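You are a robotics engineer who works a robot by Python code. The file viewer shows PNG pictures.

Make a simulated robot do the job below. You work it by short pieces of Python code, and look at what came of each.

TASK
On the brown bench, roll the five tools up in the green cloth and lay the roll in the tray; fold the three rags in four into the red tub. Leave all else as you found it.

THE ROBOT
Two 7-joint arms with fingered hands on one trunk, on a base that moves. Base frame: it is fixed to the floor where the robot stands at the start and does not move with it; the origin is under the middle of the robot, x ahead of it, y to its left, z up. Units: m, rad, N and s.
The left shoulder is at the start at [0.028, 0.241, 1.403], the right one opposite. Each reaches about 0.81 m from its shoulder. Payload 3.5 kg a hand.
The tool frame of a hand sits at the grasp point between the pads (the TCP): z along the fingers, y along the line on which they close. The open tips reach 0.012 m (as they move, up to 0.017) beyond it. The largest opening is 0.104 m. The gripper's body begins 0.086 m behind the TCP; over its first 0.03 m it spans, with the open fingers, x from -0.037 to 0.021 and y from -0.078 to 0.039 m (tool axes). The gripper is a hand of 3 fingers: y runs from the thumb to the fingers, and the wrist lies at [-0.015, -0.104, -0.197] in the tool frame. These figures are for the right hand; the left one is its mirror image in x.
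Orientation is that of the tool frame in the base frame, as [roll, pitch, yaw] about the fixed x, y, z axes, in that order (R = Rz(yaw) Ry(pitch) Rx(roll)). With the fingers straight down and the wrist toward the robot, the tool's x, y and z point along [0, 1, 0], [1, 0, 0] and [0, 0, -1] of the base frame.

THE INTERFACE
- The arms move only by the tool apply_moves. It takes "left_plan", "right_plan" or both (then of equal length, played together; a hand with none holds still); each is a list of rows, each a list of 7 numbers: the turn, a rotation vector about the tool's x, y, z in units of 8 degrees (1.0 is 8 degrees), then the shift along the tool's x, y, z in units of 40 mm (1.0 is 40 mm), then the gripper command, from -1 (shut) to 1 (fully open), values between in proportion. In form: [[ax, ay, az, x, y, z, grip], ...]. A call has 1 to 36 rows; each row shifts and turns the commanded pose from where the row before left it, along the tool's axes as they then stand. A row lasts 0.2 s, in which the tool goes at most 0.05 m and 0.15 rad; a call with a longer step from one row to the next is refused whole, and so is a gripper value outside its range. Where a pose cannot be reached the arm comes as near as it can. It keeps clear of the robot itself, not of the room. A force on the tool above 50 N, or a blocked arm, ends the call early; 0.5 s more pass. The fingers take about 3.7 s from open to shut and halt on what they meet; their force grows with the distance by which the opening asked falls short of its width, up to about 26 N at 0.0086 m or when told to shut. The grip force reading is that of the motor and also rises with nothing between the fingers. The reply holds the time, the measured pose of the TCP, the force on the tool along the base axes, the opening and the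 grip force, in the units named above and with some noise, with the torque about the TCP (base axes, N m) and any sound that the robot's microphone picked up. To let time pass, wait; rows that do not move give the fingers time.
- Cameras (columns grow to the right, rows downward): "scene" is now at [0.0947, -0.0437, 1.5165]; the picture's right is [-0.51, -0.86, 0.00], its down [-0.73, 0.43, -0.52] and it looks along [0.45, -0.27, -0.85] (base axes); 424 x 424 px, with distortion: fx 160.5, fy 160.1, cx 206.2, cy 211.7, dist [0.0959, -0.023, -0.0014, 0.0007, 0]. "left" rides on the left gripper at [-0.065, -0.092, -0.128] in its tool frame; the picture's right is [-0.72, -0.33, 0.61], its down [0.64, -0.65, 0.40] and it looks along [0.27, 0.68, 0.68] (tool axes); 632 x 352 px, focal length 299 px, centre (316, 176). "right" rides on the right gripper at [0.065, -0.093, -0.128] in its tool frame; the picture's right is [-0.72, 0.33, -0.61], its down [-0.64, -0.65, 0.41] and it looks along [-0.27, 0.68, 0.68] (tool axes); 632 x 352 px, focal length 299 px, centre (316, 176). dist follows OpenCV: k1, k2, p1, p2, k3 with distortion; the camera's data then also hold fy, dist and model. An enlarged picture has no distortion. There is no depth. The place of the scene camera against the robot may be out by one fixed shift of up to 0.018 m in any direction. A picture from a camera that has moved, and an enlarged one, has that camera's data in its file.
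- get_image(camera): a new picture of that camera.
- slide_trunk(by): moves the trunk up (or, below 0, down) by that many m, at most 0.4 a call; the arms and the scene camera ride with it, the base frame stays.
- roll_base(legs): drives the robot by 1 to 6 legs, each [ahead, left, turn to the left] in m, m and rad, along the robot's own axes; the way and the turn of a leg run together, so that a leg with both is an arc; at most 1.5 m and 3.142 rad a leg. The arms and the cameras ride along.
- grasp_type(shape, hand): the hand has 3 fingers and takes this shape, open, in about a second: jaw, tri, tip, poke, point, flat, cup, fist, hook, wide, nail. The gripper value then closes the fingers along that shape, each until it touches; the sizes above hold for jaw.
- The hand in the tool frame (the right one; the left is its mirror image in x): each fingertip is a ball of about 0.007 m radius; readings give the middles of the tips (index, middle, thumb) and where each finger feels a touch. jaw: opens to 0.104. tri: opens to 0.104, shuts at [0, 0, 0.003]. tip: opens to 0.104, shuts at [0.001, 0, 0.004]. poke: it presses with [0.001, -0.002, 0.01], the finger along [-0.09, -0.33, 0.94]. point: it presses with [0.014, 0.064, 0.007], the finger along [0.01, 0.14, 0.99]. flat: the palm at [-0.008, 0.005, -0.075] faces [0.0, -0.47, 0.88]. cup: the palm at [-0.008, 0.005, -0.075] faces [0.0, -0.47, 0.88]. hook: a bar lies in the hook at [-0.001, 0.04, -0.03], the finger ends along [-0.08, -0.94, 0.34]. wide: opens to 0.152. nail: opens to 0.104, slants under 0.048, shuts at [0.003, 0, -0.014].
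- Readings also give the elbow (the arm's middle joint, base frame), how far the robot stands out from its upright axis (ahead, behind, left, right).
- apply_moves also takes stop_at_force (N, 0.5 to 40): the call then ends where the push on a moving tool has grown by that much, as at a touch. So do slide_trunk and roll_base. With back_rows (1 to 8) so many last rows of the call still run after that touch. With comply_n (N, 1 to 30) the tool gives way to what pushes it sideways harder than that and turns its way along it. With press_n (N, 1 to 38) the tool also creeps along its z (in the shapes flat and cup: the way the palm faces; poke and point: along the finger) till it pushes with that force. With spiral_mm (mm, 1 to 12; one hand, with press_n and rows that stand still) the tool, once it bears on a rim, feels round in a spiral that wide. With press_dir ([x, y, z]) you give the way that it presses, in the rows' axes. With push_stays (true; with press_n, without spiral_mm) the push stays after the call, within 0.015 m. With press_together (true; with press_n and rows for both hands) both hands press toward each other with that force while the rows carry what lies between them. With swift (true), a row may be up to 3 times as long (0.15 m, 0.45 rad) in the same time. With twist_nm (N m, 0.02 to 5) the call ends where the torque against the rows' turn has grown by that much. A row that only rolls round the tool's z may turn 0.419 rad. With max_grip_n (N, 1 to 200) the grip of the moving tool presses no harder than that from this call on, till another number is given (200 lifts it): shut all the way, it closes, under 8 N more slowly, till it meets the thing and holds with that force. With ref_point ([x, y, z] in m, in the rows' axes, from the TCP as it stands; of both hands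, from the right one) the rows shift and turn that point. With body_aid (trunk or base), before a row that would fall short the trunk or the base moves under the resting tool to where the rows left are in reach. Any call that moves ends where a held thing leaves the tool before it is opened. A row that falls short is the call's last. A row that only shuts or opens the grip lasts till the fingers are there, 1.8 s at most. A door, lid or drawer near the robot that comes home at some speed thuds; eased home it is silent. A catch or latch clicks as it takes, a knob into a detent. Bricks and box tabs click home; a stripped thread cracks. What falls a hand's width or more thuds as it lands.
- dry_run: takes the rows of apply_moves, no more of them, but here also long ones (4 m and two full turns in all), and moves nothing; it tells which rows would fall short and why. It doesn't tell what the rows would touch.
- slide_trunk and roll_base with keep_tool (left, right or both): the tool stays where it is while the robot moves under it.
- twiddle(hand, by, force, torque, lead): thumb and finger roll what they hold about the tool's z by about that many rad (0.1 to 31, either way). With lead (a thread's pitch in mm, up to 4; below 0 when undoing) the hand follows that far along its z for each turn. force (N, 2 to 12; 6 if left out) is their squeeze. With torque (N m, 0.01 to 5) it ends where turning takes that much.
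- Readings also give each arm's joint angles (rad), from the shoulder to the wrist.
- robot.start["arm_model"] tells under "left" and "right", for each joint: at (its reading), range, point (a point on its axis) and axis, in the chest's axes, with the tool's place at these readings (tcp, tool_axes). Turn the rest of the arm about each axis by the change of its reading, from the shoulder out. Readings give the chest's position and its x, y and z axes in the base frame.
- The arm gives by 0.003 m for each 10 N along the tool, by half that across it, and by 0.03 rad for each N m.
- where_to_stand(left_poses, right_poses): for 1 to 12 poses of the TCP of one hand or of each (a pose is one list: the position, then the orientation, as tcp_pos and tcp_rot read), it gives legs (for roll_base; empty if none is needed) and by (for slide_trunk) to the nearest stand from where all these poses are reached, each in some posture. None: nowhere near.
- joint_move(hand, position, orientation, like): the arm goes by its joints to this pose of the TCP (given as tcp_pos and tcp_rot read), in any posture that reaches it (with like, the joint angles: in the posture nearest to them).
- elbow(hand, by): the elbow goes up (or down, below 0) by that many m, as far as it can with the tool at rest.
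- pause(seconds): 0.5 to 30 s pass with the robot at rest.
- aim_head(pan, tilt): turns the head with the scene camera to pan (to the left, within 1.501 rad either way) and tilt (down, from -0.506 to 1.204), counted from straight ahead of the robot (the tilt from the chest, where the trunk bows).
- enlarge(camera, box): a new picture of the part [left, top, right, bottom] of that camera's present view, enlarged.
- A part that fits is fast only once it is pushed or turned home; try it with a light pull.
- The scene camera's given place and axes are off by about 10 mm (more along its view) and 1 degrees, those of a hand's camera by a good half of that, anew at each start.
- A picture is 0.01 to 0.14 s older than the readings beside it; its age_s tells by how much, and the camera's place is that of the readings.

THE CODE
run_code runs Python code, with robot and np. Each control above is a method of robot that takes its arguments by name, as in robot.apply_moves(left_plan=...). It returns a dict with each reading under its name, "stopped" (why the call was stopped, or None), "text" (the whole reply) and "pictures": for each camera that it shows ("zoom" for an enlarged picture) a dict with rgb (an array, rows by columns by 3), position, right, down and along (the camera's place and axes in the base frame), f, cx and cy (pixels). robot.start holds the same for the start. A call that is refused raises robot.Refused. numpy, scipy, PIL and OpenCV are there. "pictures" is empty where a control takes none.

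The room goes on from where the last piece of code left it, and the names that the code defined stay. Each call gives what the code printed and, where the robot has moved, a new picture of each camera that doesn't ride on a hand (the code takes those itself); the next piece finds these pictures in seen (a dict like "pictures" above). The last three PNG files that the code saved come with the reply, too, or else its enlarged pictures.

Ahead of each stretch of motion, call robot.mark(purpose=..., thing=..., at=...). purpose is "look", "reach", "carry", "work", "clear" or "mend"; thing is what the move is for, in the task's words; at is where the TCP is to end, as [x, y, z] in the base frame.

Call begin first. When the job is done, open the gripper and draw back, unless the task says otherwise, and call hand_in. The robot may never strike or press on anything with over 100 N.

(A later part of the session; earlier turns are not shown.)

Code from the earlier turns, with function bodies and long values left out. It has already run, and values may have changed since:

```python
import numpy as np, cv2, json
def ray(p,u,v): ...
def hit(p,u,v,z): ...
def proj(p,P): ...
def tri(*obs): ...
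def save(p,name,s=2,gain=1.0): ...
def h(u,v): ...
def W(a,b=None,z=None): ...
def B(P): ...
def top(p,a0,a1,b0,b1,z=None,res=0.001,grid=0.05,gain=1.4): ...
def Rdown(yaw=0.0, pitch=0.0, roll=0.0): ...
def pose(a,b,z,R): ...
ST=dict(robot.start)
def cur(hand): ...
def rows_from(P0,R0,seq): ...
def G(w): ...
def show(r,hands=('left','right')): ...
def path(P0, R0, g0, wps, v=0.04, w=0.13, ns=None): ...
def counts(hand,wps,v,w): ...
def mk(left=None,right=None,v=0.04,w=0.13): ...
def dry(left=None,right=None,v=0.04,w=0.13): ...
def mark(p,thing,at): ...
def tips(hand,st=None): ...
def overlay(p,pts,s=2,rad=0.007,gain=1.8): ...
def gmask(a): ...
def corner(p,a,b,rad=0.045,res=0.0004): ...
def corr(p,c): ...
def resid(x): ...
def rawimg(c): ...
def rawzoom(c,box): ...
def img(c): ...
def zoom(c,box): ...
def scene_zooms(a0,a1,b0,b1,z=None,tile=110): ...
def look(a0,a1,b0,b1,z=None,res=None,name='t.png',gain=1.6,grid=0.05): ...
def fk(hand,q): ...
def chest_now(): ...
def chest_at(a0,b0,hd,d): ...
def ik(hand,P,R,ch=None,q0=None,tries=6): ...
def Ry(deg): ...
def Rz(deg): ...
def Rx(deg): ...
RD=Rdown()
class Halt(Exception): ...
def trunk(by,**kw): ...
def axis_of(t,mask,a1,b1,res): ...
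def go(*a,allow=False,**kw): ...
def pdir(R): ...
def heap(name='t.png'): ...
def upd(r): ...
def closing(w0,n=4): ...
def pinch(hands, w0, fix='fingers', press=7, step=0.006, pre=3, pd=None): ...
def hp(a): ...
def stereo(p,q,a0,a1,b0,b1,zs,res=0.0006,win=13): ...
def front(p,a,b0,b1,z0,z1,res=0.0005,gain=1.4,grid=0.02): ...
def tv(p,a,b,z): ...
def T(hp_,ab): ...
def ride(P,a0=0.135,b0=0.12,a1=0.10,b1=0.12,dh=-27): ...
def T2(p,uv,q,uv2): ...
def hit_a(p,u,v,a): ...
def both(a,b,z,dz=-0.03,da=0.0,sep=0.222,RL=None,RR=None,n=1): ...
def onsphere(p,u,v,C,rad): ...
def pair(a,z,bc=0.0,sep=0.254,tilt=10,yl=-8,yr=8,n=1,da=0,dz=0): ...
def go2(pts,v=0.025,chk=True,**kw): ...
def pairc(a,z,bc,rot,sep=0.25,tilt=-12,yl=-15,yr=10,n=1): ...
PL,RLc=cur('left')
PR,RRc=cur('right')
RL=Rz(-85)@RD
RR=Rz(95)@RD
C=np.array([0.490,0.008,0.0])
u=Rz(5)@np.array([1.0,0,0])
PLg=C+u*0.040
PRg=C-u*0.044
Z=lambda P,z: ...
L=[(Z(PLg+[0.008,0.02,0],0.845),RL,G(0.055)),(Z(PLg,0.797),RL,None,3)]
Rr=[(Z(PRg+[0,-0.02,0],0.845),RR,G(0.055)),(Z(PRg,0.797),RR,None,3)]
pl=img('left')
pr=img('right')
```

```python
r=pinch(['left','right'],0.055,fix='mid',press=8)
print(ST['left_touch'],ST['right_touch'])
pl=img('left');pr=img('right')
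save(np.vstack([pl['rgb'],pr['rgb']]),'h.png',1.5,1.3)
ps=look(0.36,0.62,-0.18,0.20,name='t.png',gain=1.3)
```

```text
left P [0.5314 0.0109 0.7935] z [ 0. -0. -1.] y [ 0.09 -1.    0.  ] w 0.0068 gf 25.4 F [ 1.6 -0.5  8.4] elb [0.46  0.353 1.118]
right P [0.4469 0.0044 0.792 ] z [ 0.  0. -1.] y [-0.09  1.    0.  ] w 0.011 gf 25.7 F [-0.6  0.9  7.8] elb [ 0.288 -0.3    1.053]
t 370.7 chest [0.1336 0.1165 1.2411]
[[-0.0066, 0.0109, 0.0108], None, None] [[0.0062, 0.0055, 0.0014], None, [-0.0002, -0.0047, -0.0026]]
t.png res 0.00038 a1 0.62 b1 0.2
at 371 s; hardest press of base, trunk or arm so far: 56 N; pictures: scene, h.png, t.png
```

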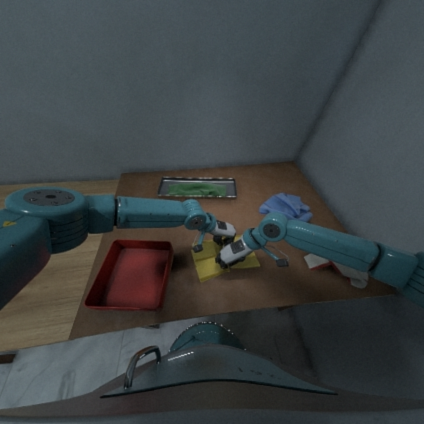

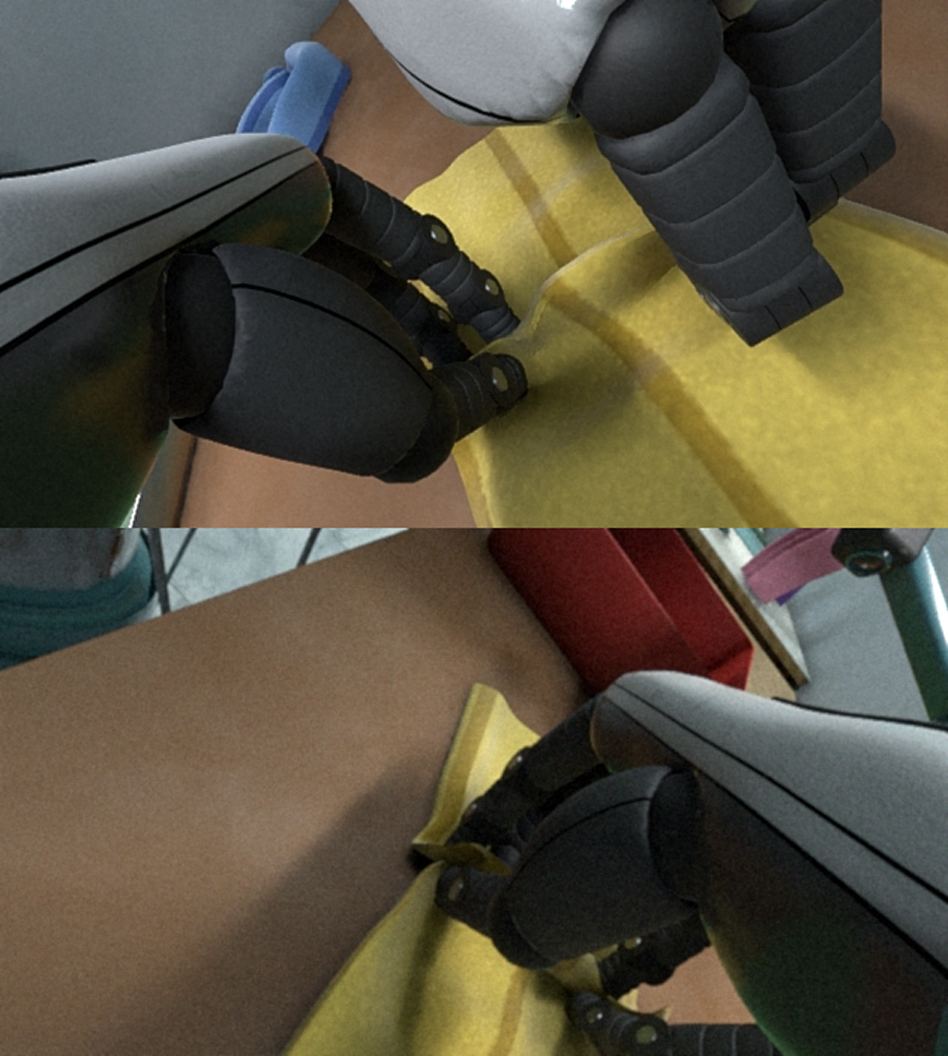

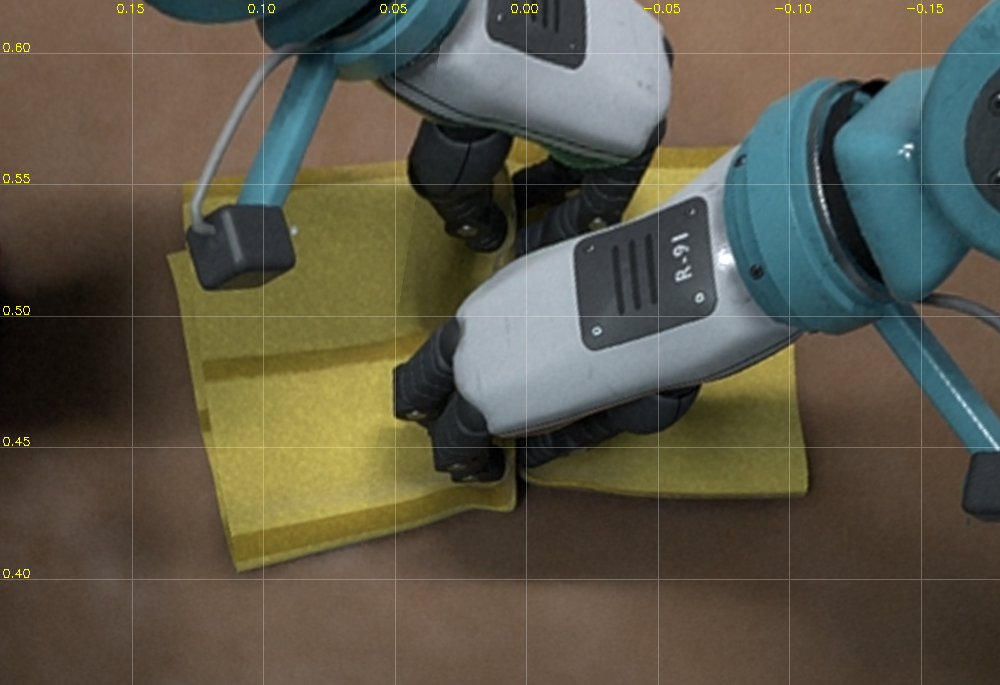

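```python
PL,RL=cur('left');PR,RR=cur('right')
mark('work','yellow rag',Z(PR,0.925))
L=[(Z(PL,0.81),None,None,2),(Z(PL+[0.002,0,0],0.925),None,None)];Rr=[(Z(PR,0.81),None,None,2),(Z(PR,0.925),None,None)]
if dry(L,Rr,v=0.02): go(L,Rr,v=0.02,allow=True)
pl=img('left');pr=img('right'); z2=zoom('scene',[180,210,290,310])
save(np.vstack([pl['rgb'],pr['rgb']]),'h.png',1.5,1.5); save(z2,'z.png',2,1.6)
```

```text
n 8 every row is in reach
left P [0.5326 0.0117 0.9216] z [ 0.  0. -1.] y [ 0.09 -1.   -0.  ] w 0.0038 gf 25.8 F [ 0.1  0.3 -0.1] elb [0.48  0.381 1.191]
right P [0.4464 0.0036 0.9216] z [ 0. -0. -1.] y [-0.09  1.   -0.  ] w 0.0061 gf 26.0 F [-0.3  0.3 -0.1] elb [ 0.306 -0.325  1.099]
t 372.9 chest [0.1345 0.1163 1.2404]
at 374 s; hardest press of base, trunk or arm so far: 56 N; pictures: scene, h.png, z.png
```

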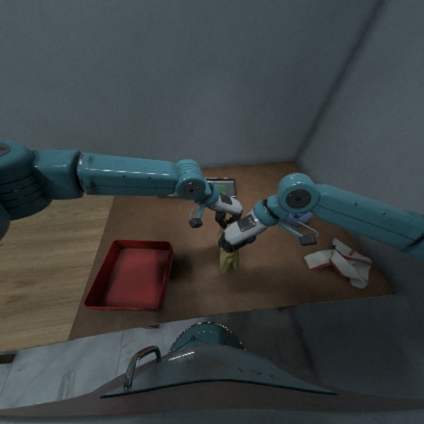

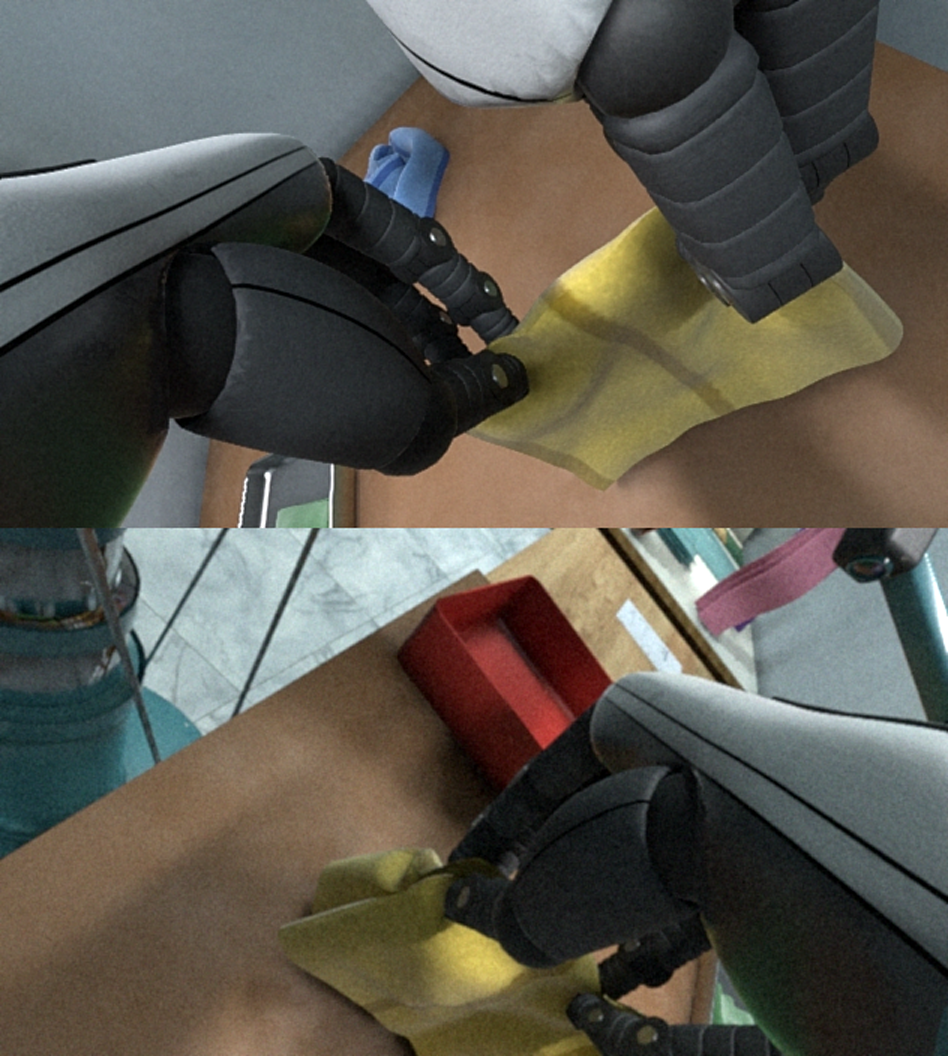

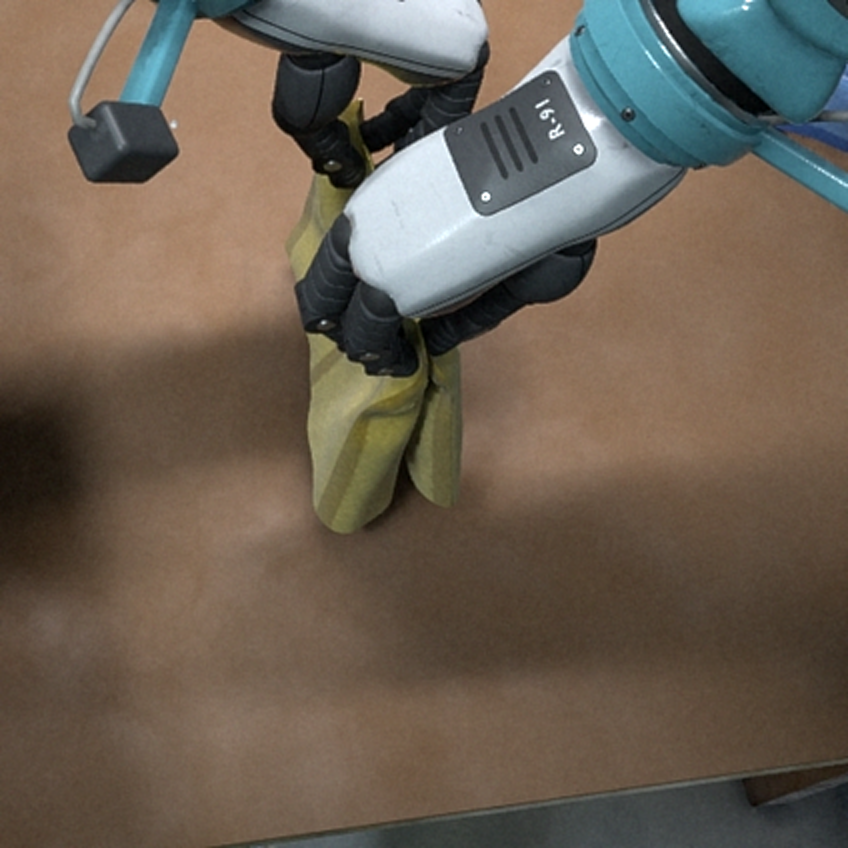

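```python
ps=scene_zooms(0.30,0.60,0.16,0.46)
save(np.hstack([top(ps,0.30,0.60,0.16,0.46,z=0.851,res=0.0005,gain=2.2),top(ps,0.30,0.60,0.16,0.46,z=0.785,res=0.0005,gain=2.2)]),'t.png',1)
print(T2(pl,(605/1.5*2,488/1.5*2),z2,(287,247)))
for uv in ((605,488),(900,335)): print(B(hit(pl,uv[0]/1.5,uv[1]/1.5,0.805)).round(3))
```

```text
(array([0.5607, 0.0309, 0.7966]), 0.0014)
[0.557 0.034 0.805]
[0.418 0.034 0.805]
at 374 s; hardest press of base, trunk or arm so far: 56 N; pictures: t.png
```

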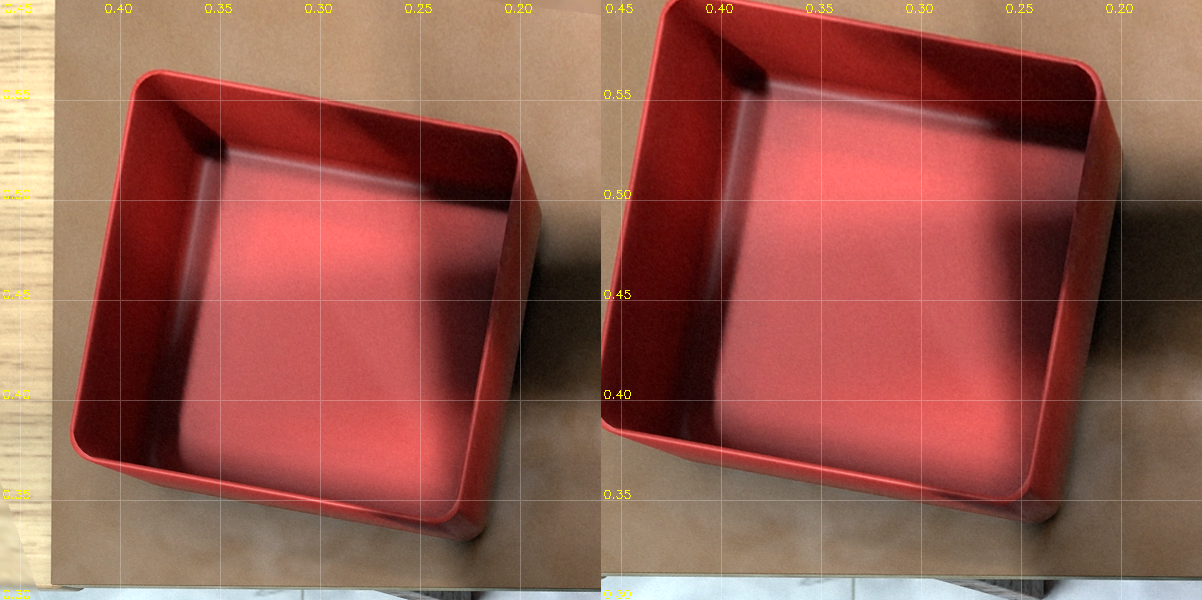

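```python
TUB=np.array([0.452,0.312,0.0]);TY=-9.5
def tandem(u,v,z,sep,yaw=TY,n=1,base=None):
    Q=Rz(yaw);Cc=(TUB if base is None else np.array([*base,0]))+Rz(TY)@np.array([u,v,0])+[0,0,z]
    return (Cc+Q@np.array([sep/2,0,0]),Rz(yaw-90)@RD,None,n),(Cc-Q@np.array([sep/2,0,0]),Rz(yaw+90)@RD,None,n)
sep=float(np.linalg.norm((cur('left')[0]-cur('right')[0])[:2]));print(sep)
pts=[tandem(0,-0.135,0.925,sep),tandem(0,-0.06,0.905,sep),tandem(0,-0.005,0.872,sep),tandem(0,0.028,0.848,sep),tandem(0,0.046,0.838,sep)]
mark('carry','yellow rag',pts[-1][1][0])
go2(pts,v=0.02)
pl=img('left');pr=img('right'); z2=zoom('scene',[70,210,190,320])
save(np.vstack([pl['rgb'],pr['rgb']]),'h.png',1.5,1.5); save(z2,'z.png',2,1.8)
```

```text
0.08661645340234157
n 23 every row is in reach
left P [0.5023 0.3498 0.837 ] z [ 0. -0. -1.] y [-0.17 -0.99  0.  ] w 0.0038 gf 26.2 F [ 0.2 -0.4  0.4] elb [0.347 0.6   1.179]
right P [0.4171 0.3648 0.8391] z [-0.  0. -1.] y [0.16 0.99 0.  ] w 0.0061 gf 25.8 F [-0.2 -0.3  0.5] elb [ 0.346 -0.01   1.065]
t 379.0 chest [0.1343 0.1162 1.2415]
at 379 s; hardest press of base, trunk or arm so far: 56 N; pictures: scene, h.png, z.png
```

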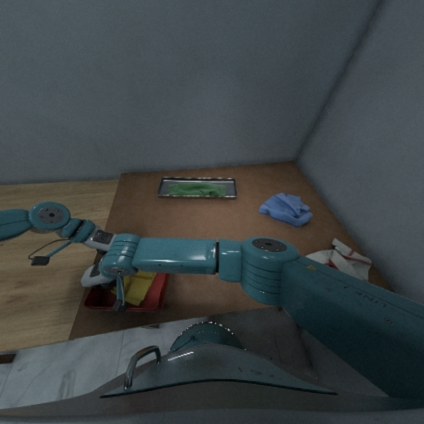

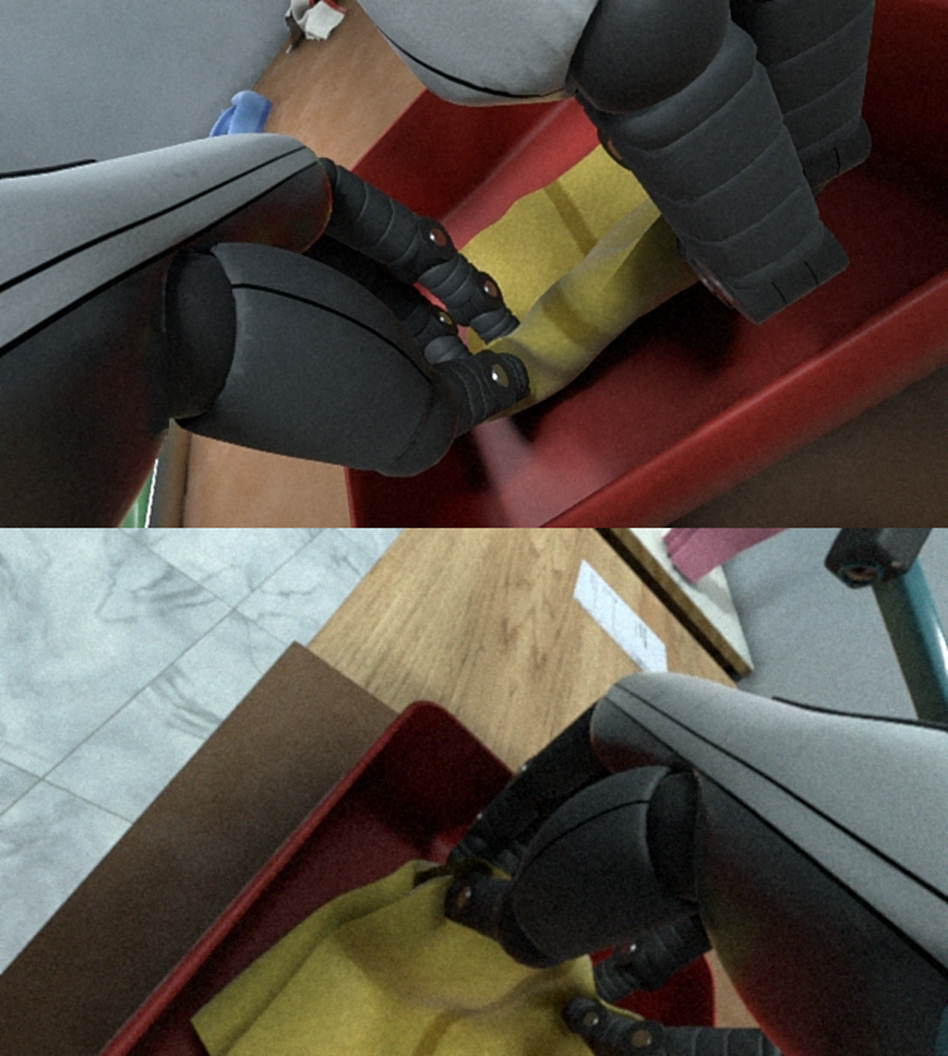

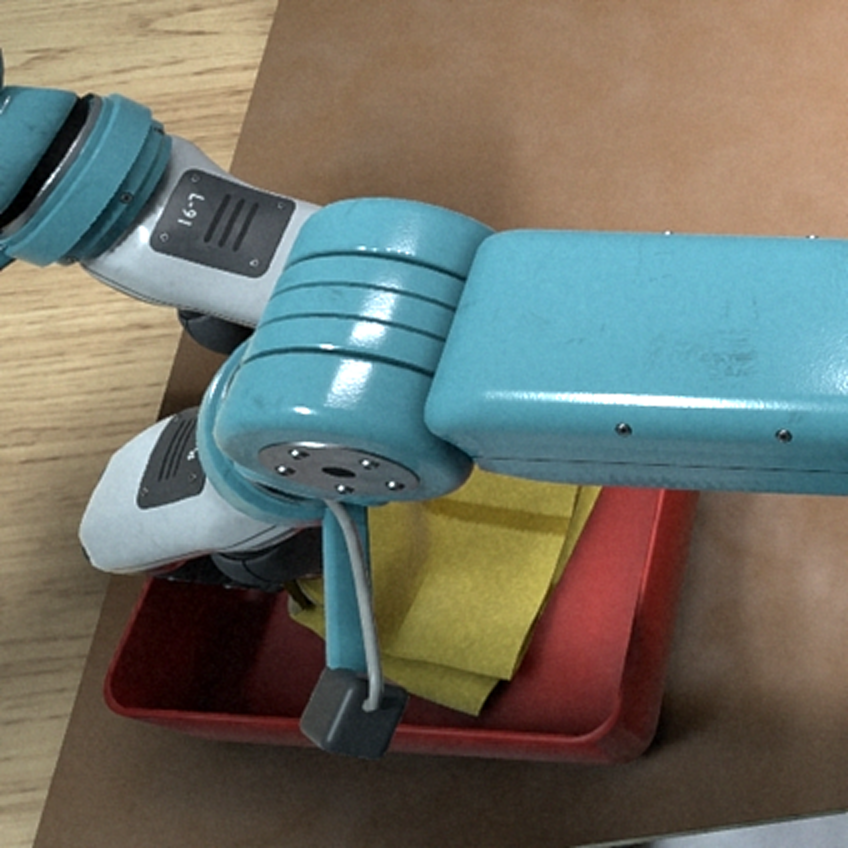

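```python
pts=[tandem(0,0.054,0.835,sep,n=2)]
go2(pts,chk=False)
mark('clear','yellow rag',tandem(0,0.05,0.93,sep)[1][0])
go([(None,None,G(0.022),2)],[(None,None,G(0.022),2)],allow=True)
a=tandem(0,0.052,0.885,sep+0.01,n=3)
L=[a[0],([0.53,0.37,0.93],Rz(-80)@RD,G(0.03))]
Rr=[a[1],([0.43,0.20,0.93],Rz(65)@RD,G(0.04))]
if dry(L,Rr): go(L,Rr)
pl=img('left');pr=img('right'); z2=zoom('scene',[70,210,190,320])
save(np.vstack([pl['rgb'],pr['rgb']]),'h.png',1.5,1.5); save(z2,'z.png',2,1.8)
```

```text
NOTE ["right hand out of reach, approached as far as the arm can: row 1 (row 1: the arm would meet the robot's body; short by 0.003 m and 0.0 rad)"]
left P [0.5026 0.3542 0.8362] z [ 0. -0. -1.] y [-0.17 -0.99  0.  ] w 0.0038 gf 25.7 F [-0.1 -0.1  0.2] elb [0.345 0.6   1.179]
right P [0.4173 0.3662 0.8389] z [-0.  0. -1.] y [0.16 0.99 0.  ] w 0.0061 gf 25.8 F [-0.4  0.2  0.8] elb [ 0.345 -0.009  1.065]
t 379.6 chest [0.1342 0.1165 1.2415]
left P [0.5027 0.3541 0.8362] z [ 0. -0. -1.] y [-0.17 -0.99  0.  ] w 0.0236 gf 0.2 F [-0.1 -0.6  0.5] elb [0.345 0.6   1.179]
right P [0.4175 0.3661 0.839 ] z [-0.  0. -1.] y [0.16 0.99 0.  ] w 0.0236 gf 0.0 F [-0.7  0.3  0.6] elb [ 0.345 -0.009  1.065]
t 380.9 chest [0.1342 0.1164 1.2415]
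n 8 every row is in reach
left P [0.5307 0.3702 0.9301] z [-0. -0. -1.] y [ 0.18 -0.98  0.  ] w 0.0296 gf 0.0 F [-0.3 -0.1  0.5] elb [0.309 0.627 1.215]
right P [0.4285 0.2002 0.9294] z [ 0.01  0.   -1.  ] y [0.43 0.9  0.01] w 0.0399 gf 0.0 F [-0.5  0.9  0.4] elb [ 0.38  -0.177  1.081]
t 383.0 chest [0.1343 0.1166 1.2411]
at 383 s; hardest press of base, trunk or arm so far: 56 N; pictures: scene, h.png, z.png
```

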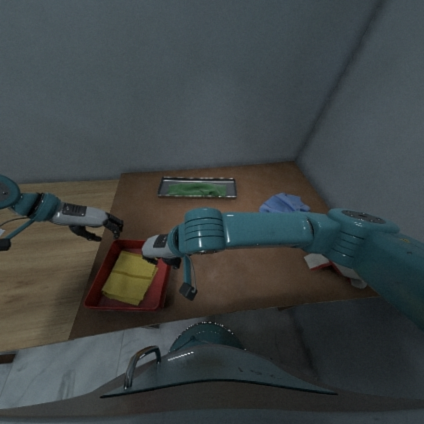

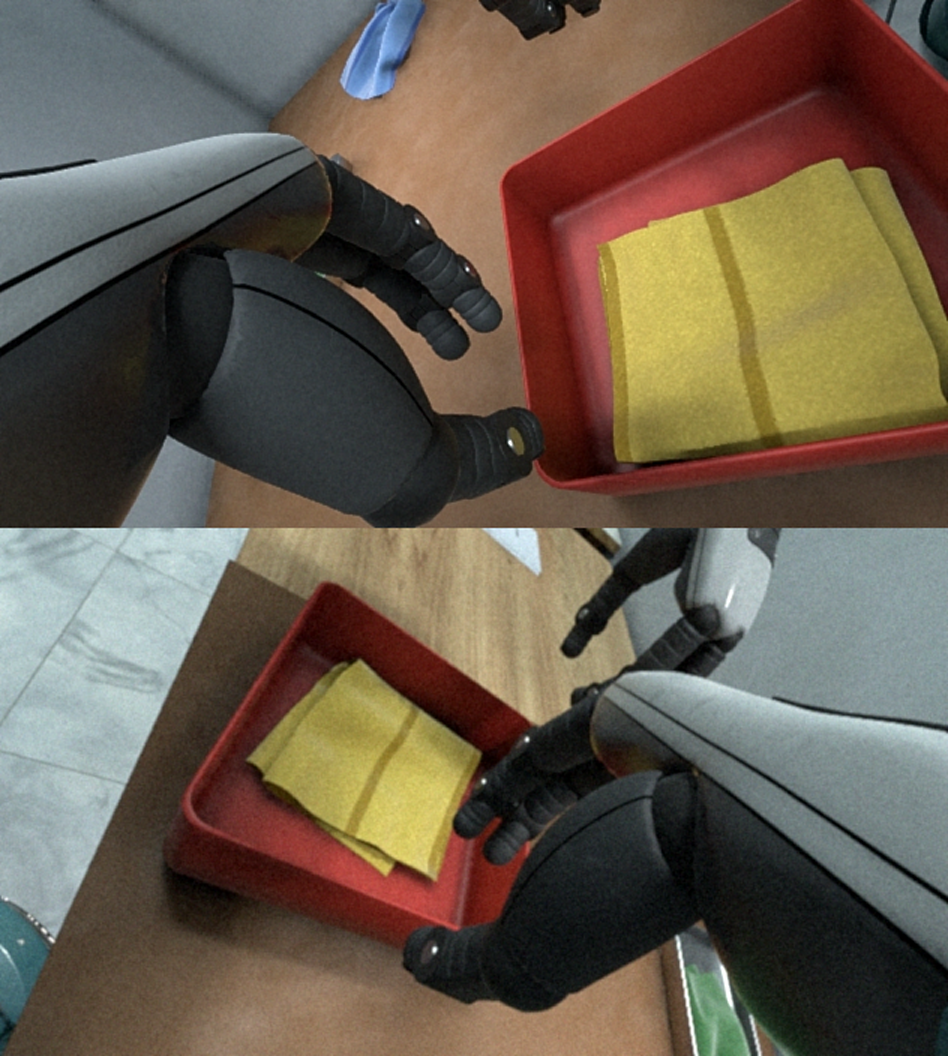

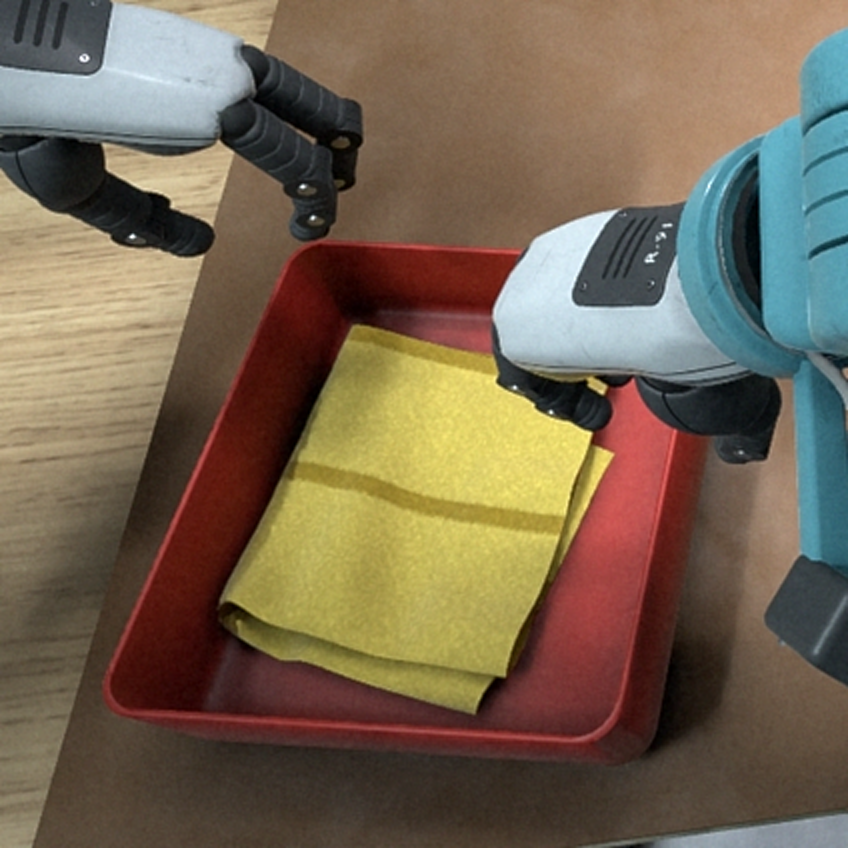

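```python
mark('reach','blue rag',[0.655,-0.19,0.88])
wp=[([0.55,0.0,0.92],Rz(20)@RD,G(0.053)),([0.65,-0.185,0.885],Rz(-20)@RD,None)]
if dry(None,wp): go(None,wp)
pr=img('right'); save(pr,'h.png',2,1.4)
ps=look(0.52,0.82,-0.45,-0.12,name='t.png')
```

```text
n 13 every row is in reach
right P [ 0.6508 -0.1851  0.8862] z [ 0.  0. -1.] y [ 0.94 -0.34  0.  ] w 0.0521 gf 0.2 F [-0.6  1.1  0.1] elb [ 0.313 -0.316  1.097]
t 386.1 chest [0.1339 0.1164 1.2416]
t.png res 0.00033 a1 0.82 b1 -0.12
at 386 s; hardest press of base, trunk or arm so far: 56 N; pictures: scene, h.png, t.png
```

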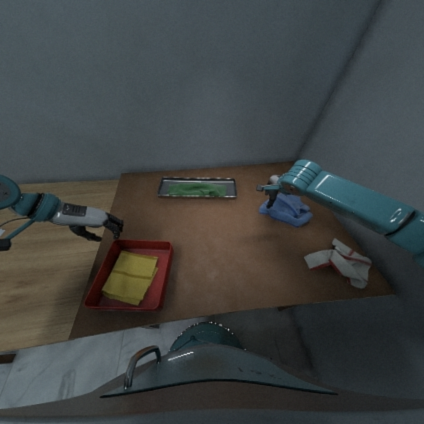

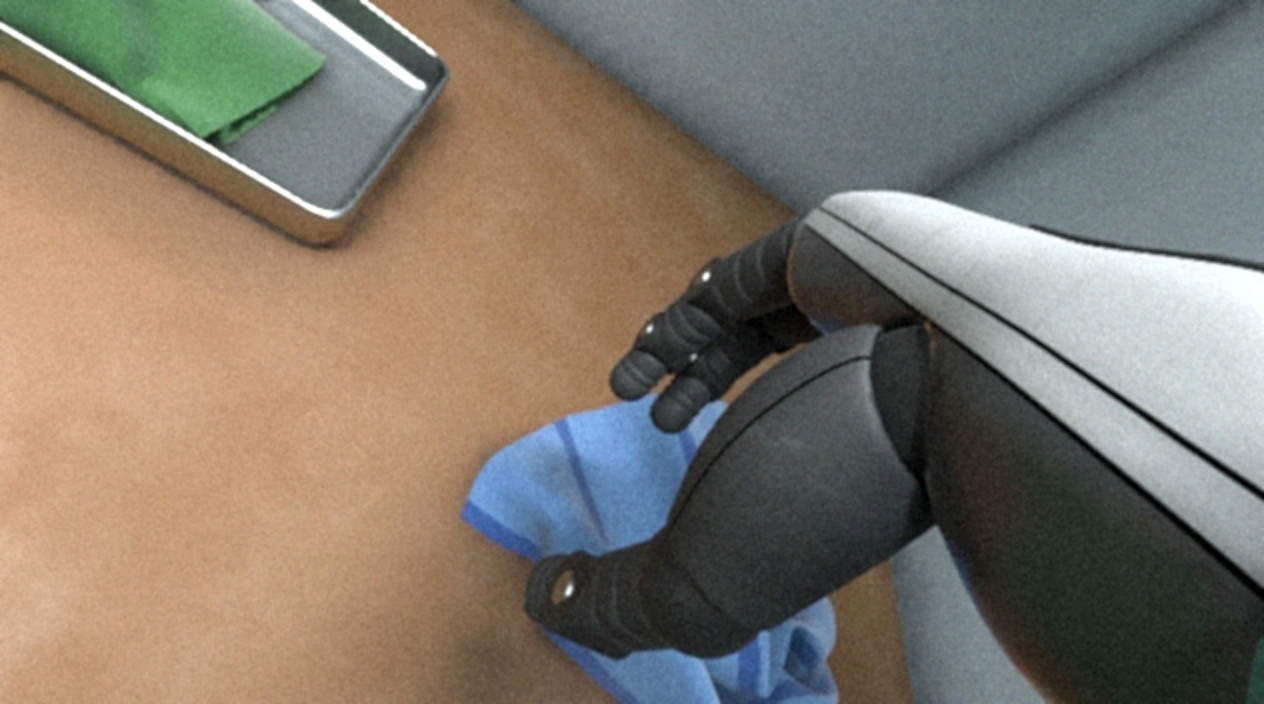

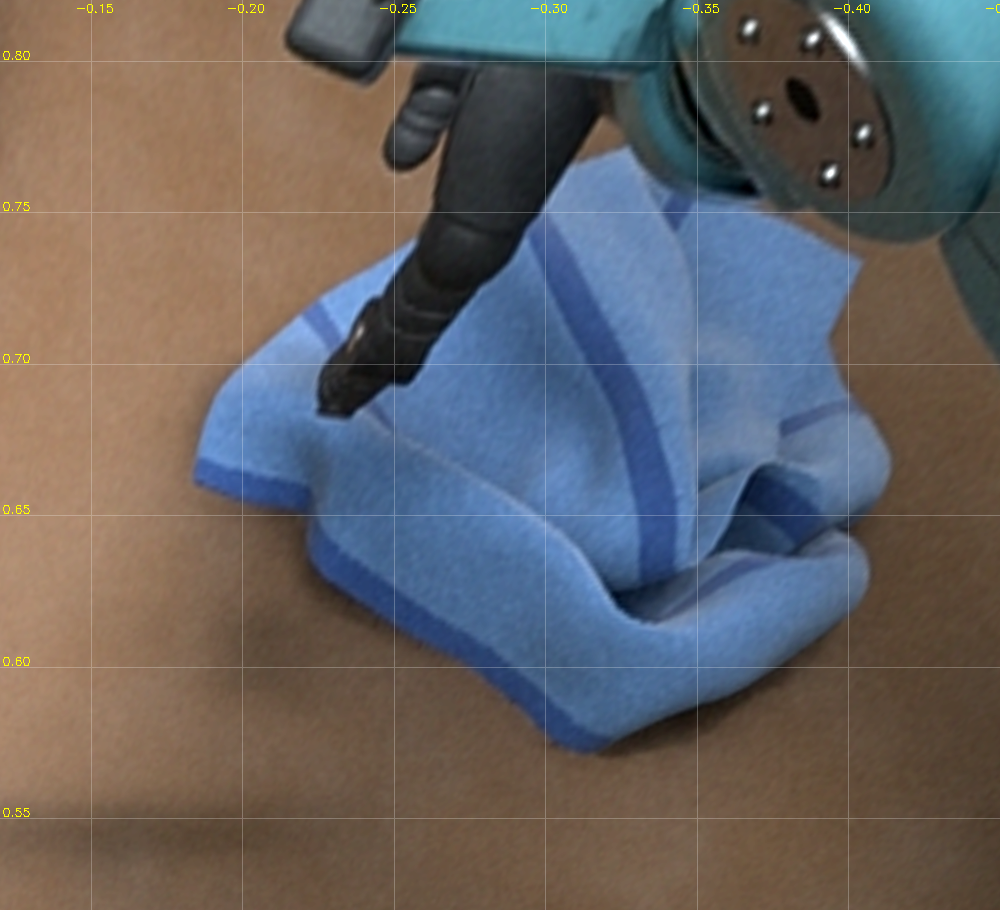

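```python
R=Rz(-36)@RD; Pc=np.array([0.690,-0.217])
mark('reach','blue rag',[*Pc,0.793])
wp=[([*Pc,0.825],R,G(0.046)),([*Pc,0.795],R,None,2)]
if dry(None,wp+[([*Pc,0.786],R,None)]):
    go(None,wp); pr=img('right')
    r=pinch(['right'],0.046,fix='mid')
    pr2=img('right'); save(np.vstack([pr['rgb'],pr2['rgb']]),'h.png',1.6,1.4)
```

```text
n 6 every row is in reach
right P [ 0.6903 -0.217   0.7951] z [ 0. -0. -1.] y [ 0.81 -0.58  0.  ] w 0.0445 gf 0.0 F [-0.5  0.3  1.1] elb [ 0.341 -0.251  1.067]
t 387.6 chest [0.1341 0.1163 1.2416]
NOTE ['right_touch: [[0.004, 0.0119, 0.0118], -, -]']
right P [ 0.6912 -0.2159  0.7918] z [ 0. -0. -1.] y [ 0.81 -0.58  0.  ] w 0.0087 gf 26.3 F [-0.9  1.2  7.7] elb [ 0.342 -0.249  1.066]
t 392.8 chest [0.1337 0.1169 1.2416]
at 393 s; hardest press of base, trunk or arm so far: 56 N; pictures: scene, h.png
```

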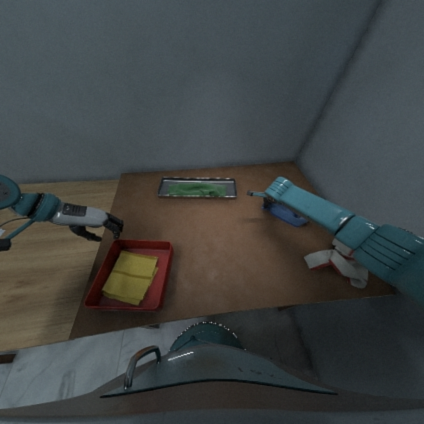

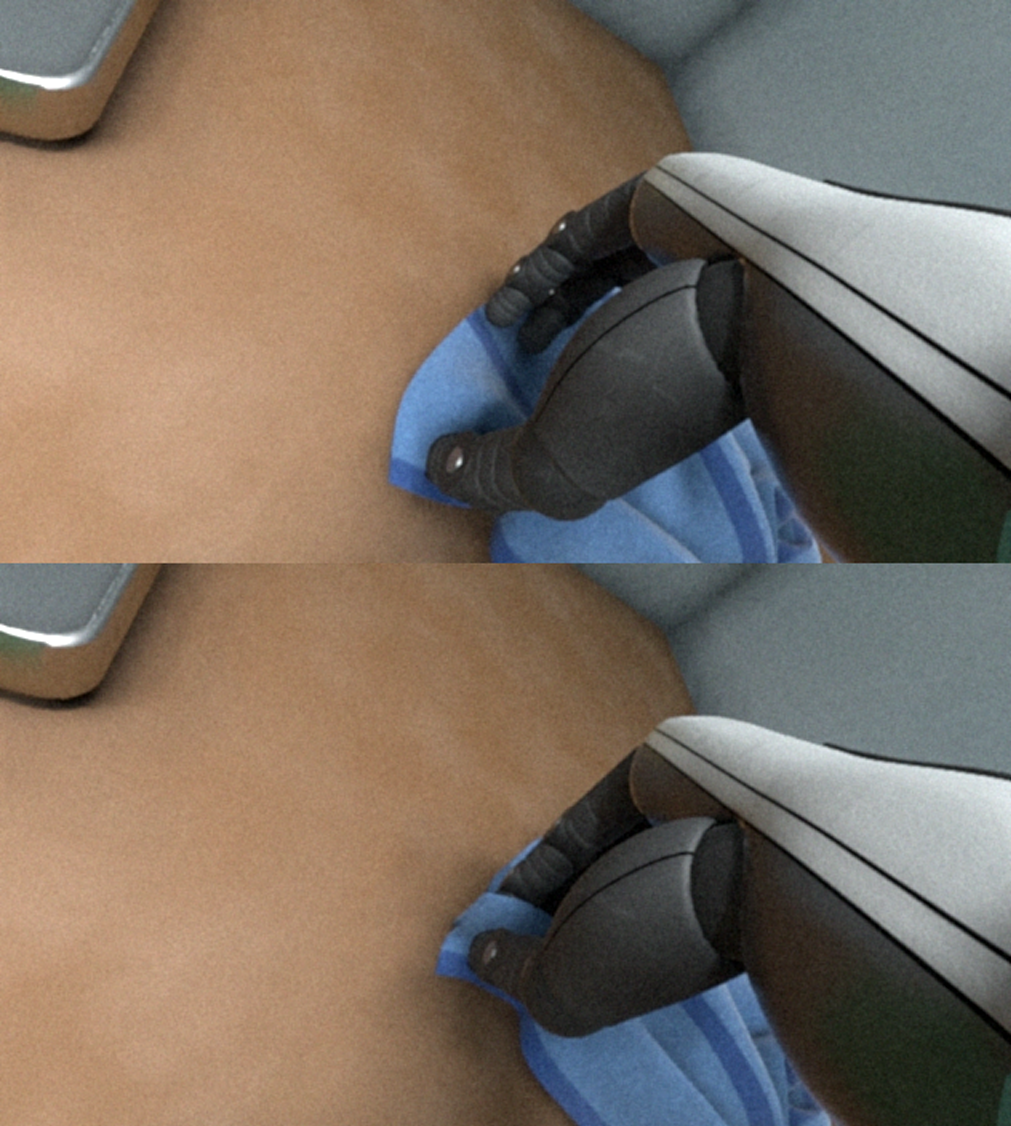

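```python
mark('carry','blue rag',[0.60,-0.03,1.16])
P=cur('right')[0]
Rr=[(Z(P,0.83),None,None,2),([0.68,-0.22,1.0],Rz(-20)@Ry(-8)@RD,None),([0.655,-0.16,1.12],Rz(-5)@Ry(-16)@RD,None),([0.60,-0.03,1.16],Rz(8)@Ry(-20)@RD,None)]
L=[([0.535,0.35,0.935],Rz(-72)@RD,G(0.028)),([0.55,0.26,0.94],Rz(-45)@Rx(-20)@RD,None),([0.555,0.19,0.94],Rz(-22)@Rx(-42)@RD,None),([0.555,0.105,0.935],Rz(-8)@Rx(-62)@RD,None)]
if dry(L,Rr,v=0.03): go(L,Rr,v=0.03)
upd(robot.pause(seconds=0.5))
pl=img('left');pr=img('right'); z2=zoom('scene',[190,135,290,235])
save(pl,'h.png',2,1.5); save(z2,'z.png',2,1.8)
```

```text
n 18 every row is in reach
left P [0.5563 0.105  0.9336] z [-0.12 -0.87 -0.47] y [ 0.99 -0.14  0.  ] w 0.0289 gf 0.2 F [0.3 2.3 3.8] elb [0.338 0.537 1.057]
right P [ 0.6005 -0.031   1.1565] z [ 0.33  0.05 -0.94] y [0.93 0.13 0.34] w 0.008 gf 25.6 F [-1.1  0.8  0.4] elb [ 0.362 -0.304  1.178]
t 397.6 chest [0.1341 0.1163 1.2421]
at 399 s; hardest press of base, trunk or arm so far: 56 N; pictures: scene, h.png, z.png
```

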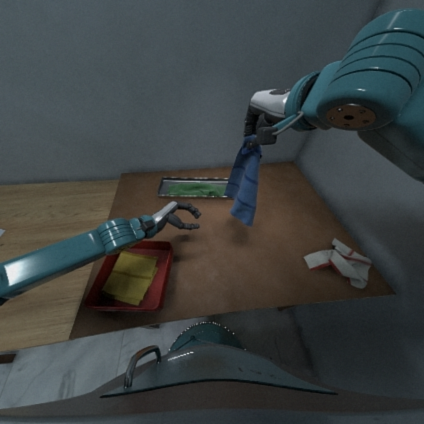

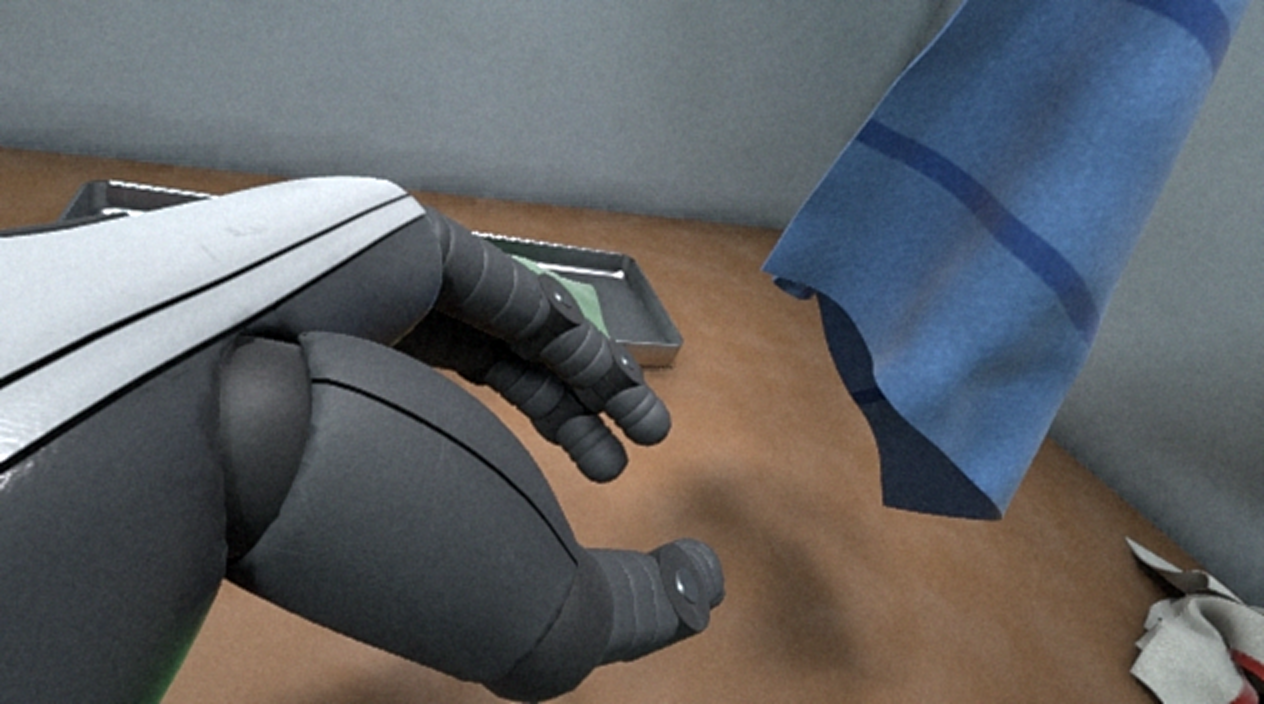

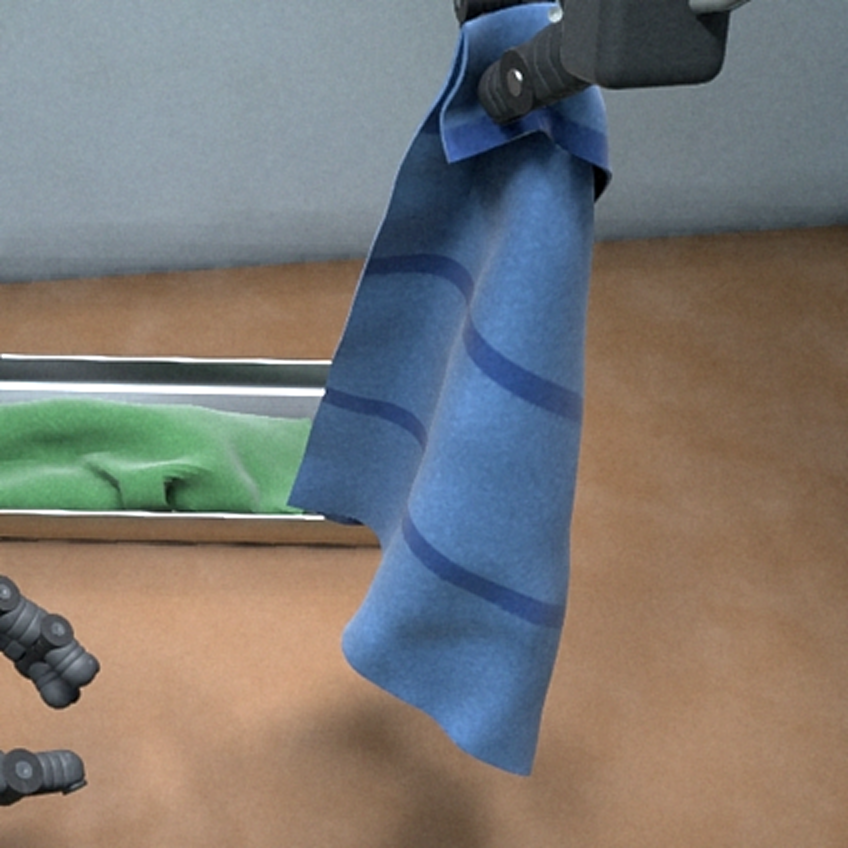

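```python
zl=zoom('left',[350,90,470,190]); z2=zoom('scene',[212,178,246,212])
save(zl,'h.png',2,2.0); save(z2,'z.png',2,2.0)
```

```text
at 402 s; hardest press of base, trunk or arm so far: 56 N; pictures: h.png, z.png
```

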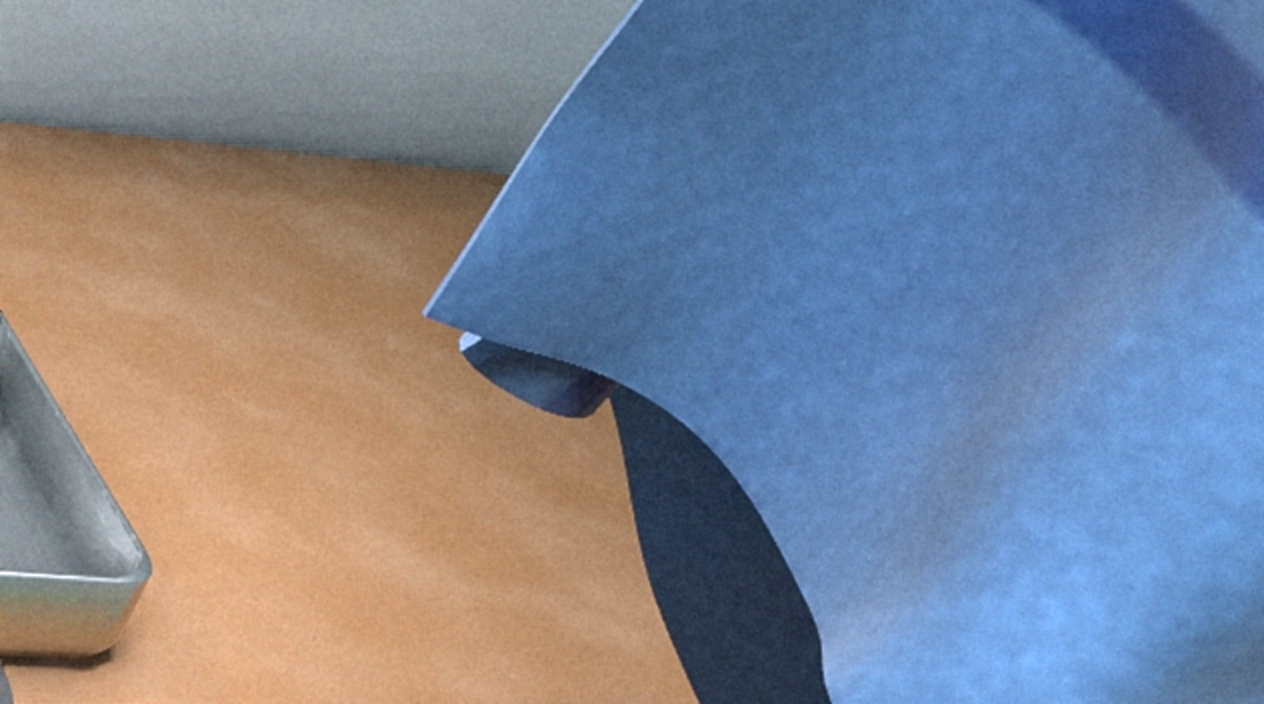

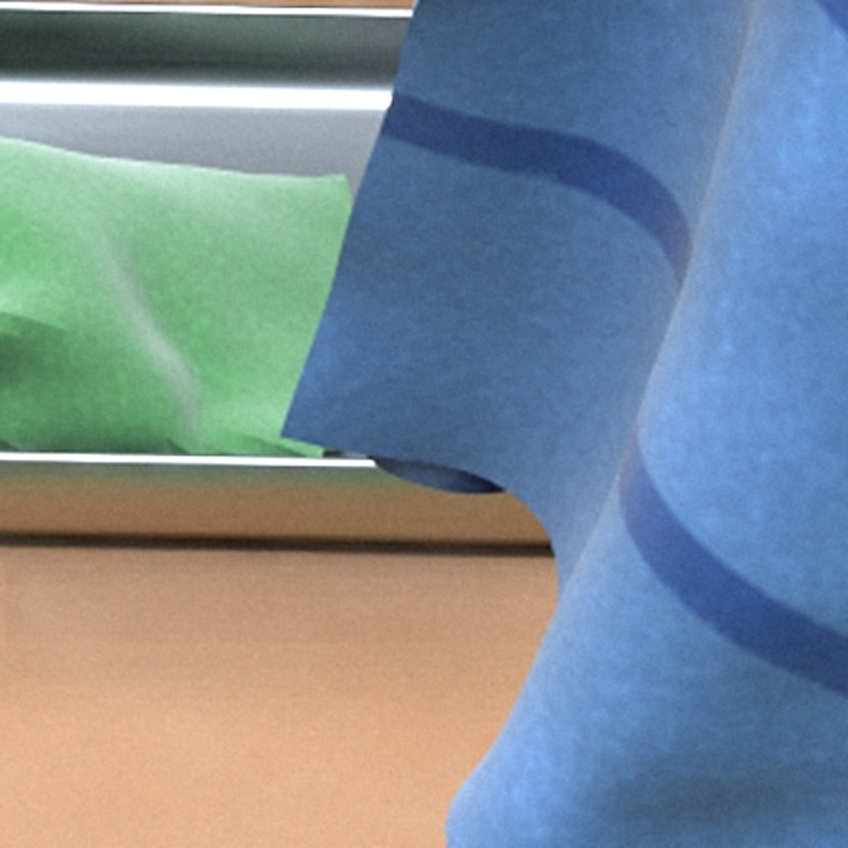

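```python
print('c2',T2(zl,(425,315),z2,(282,436)))
print('curl',T2(zl,(570,416),z2,(480,492)))
print('curl L',T2(zl,(461,347),z2,(365,452)))
print('stripe',T2(pl,(866,128),z2,(388,118)))
# bottom edge direction from epipolar matching
def epi(p,uv,q,poly):
    best=None
    for i in range(len(poly)-1):
        for t in np.linspace(0,1,40):
            w=np.array(poly[i])*(1-t)+np.array(poly[i+1])*t
            X,e=T2(p,uv,q,w)
            if best is None or e<best[1]: best=(X,e)
    return best
poly=[(282,436),(375,458),(460,472),(520,500),(552,545),(558,600)]
for uv in ((520,347),(615,382),(700,440)): print(uv,epi(zl,uv,z2,poly))
```

```text
c2 (array([0.6424, 0.0011, 0.9442]), 0.0008)
curl (array([ 0.6375, -0.0284,  0.9333]), 0.0005)
curl L (array([ 0.6447, -0.012 ,  0.9375]), 0.0015)
stripe (array([ 0.6358, -0.0053,  1.0101]), 0.0009)
(520, 347) (array([ 0.6357, -0.0085,  0.9453]), 0.0)
(615, 382) (array([ 0.6317, -0.0239,  0.9431]), 0.0)
(700, 440) (array([ 0.6225, -0.0327,  0.9409]), 0.0)
at 402 s; hardest press of base, trunk or arm so far: 56 N; pictures: none, as the robot has not moved
```

```python
RL=Rz(-22)@Rx(-72)@RD
Pg=np.array([0.6424,0.0011,0.9442])+0.006*np.array([-0.39,-0.92,0])+[-0.001,0,0.009]-0.002*RL[:,1]
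mark('reach','blue rag',Pg); print(Pg)
wp=[(Pg-0.035*RL[:,2]+[0,0,-0.006],RL,G(0.018)),(Pg,RL,None,3)]
if dry(wp,None,v=0.03): go(wp,None,v=0.03)
zl=zoom('left',[260,150,420,310]); z2=zoom('scene',[208,178,246,216])
save(zl,'h.png',2,1.8); save(z2,'z.png',2,2.0)
```

```text
[ 0.6372 -0.0037  0.9532]
n 8 every row is in reach
left P [ 0.6367 -0.0037  0.9539] z [-0.36 -0.88 -0.31] y [ 0.93 -0.38 -0.  ] w 0.0198 gf 0.2 F [1.1 1.5 4.6] elb [0.47  0.397 1.156]
t 404.1 chest [0.1341 0.1164 1.2421]
at 405 s; hardest press of base, trunk or arm so far: 56 N; pictures: scene, h.png, z.png
```

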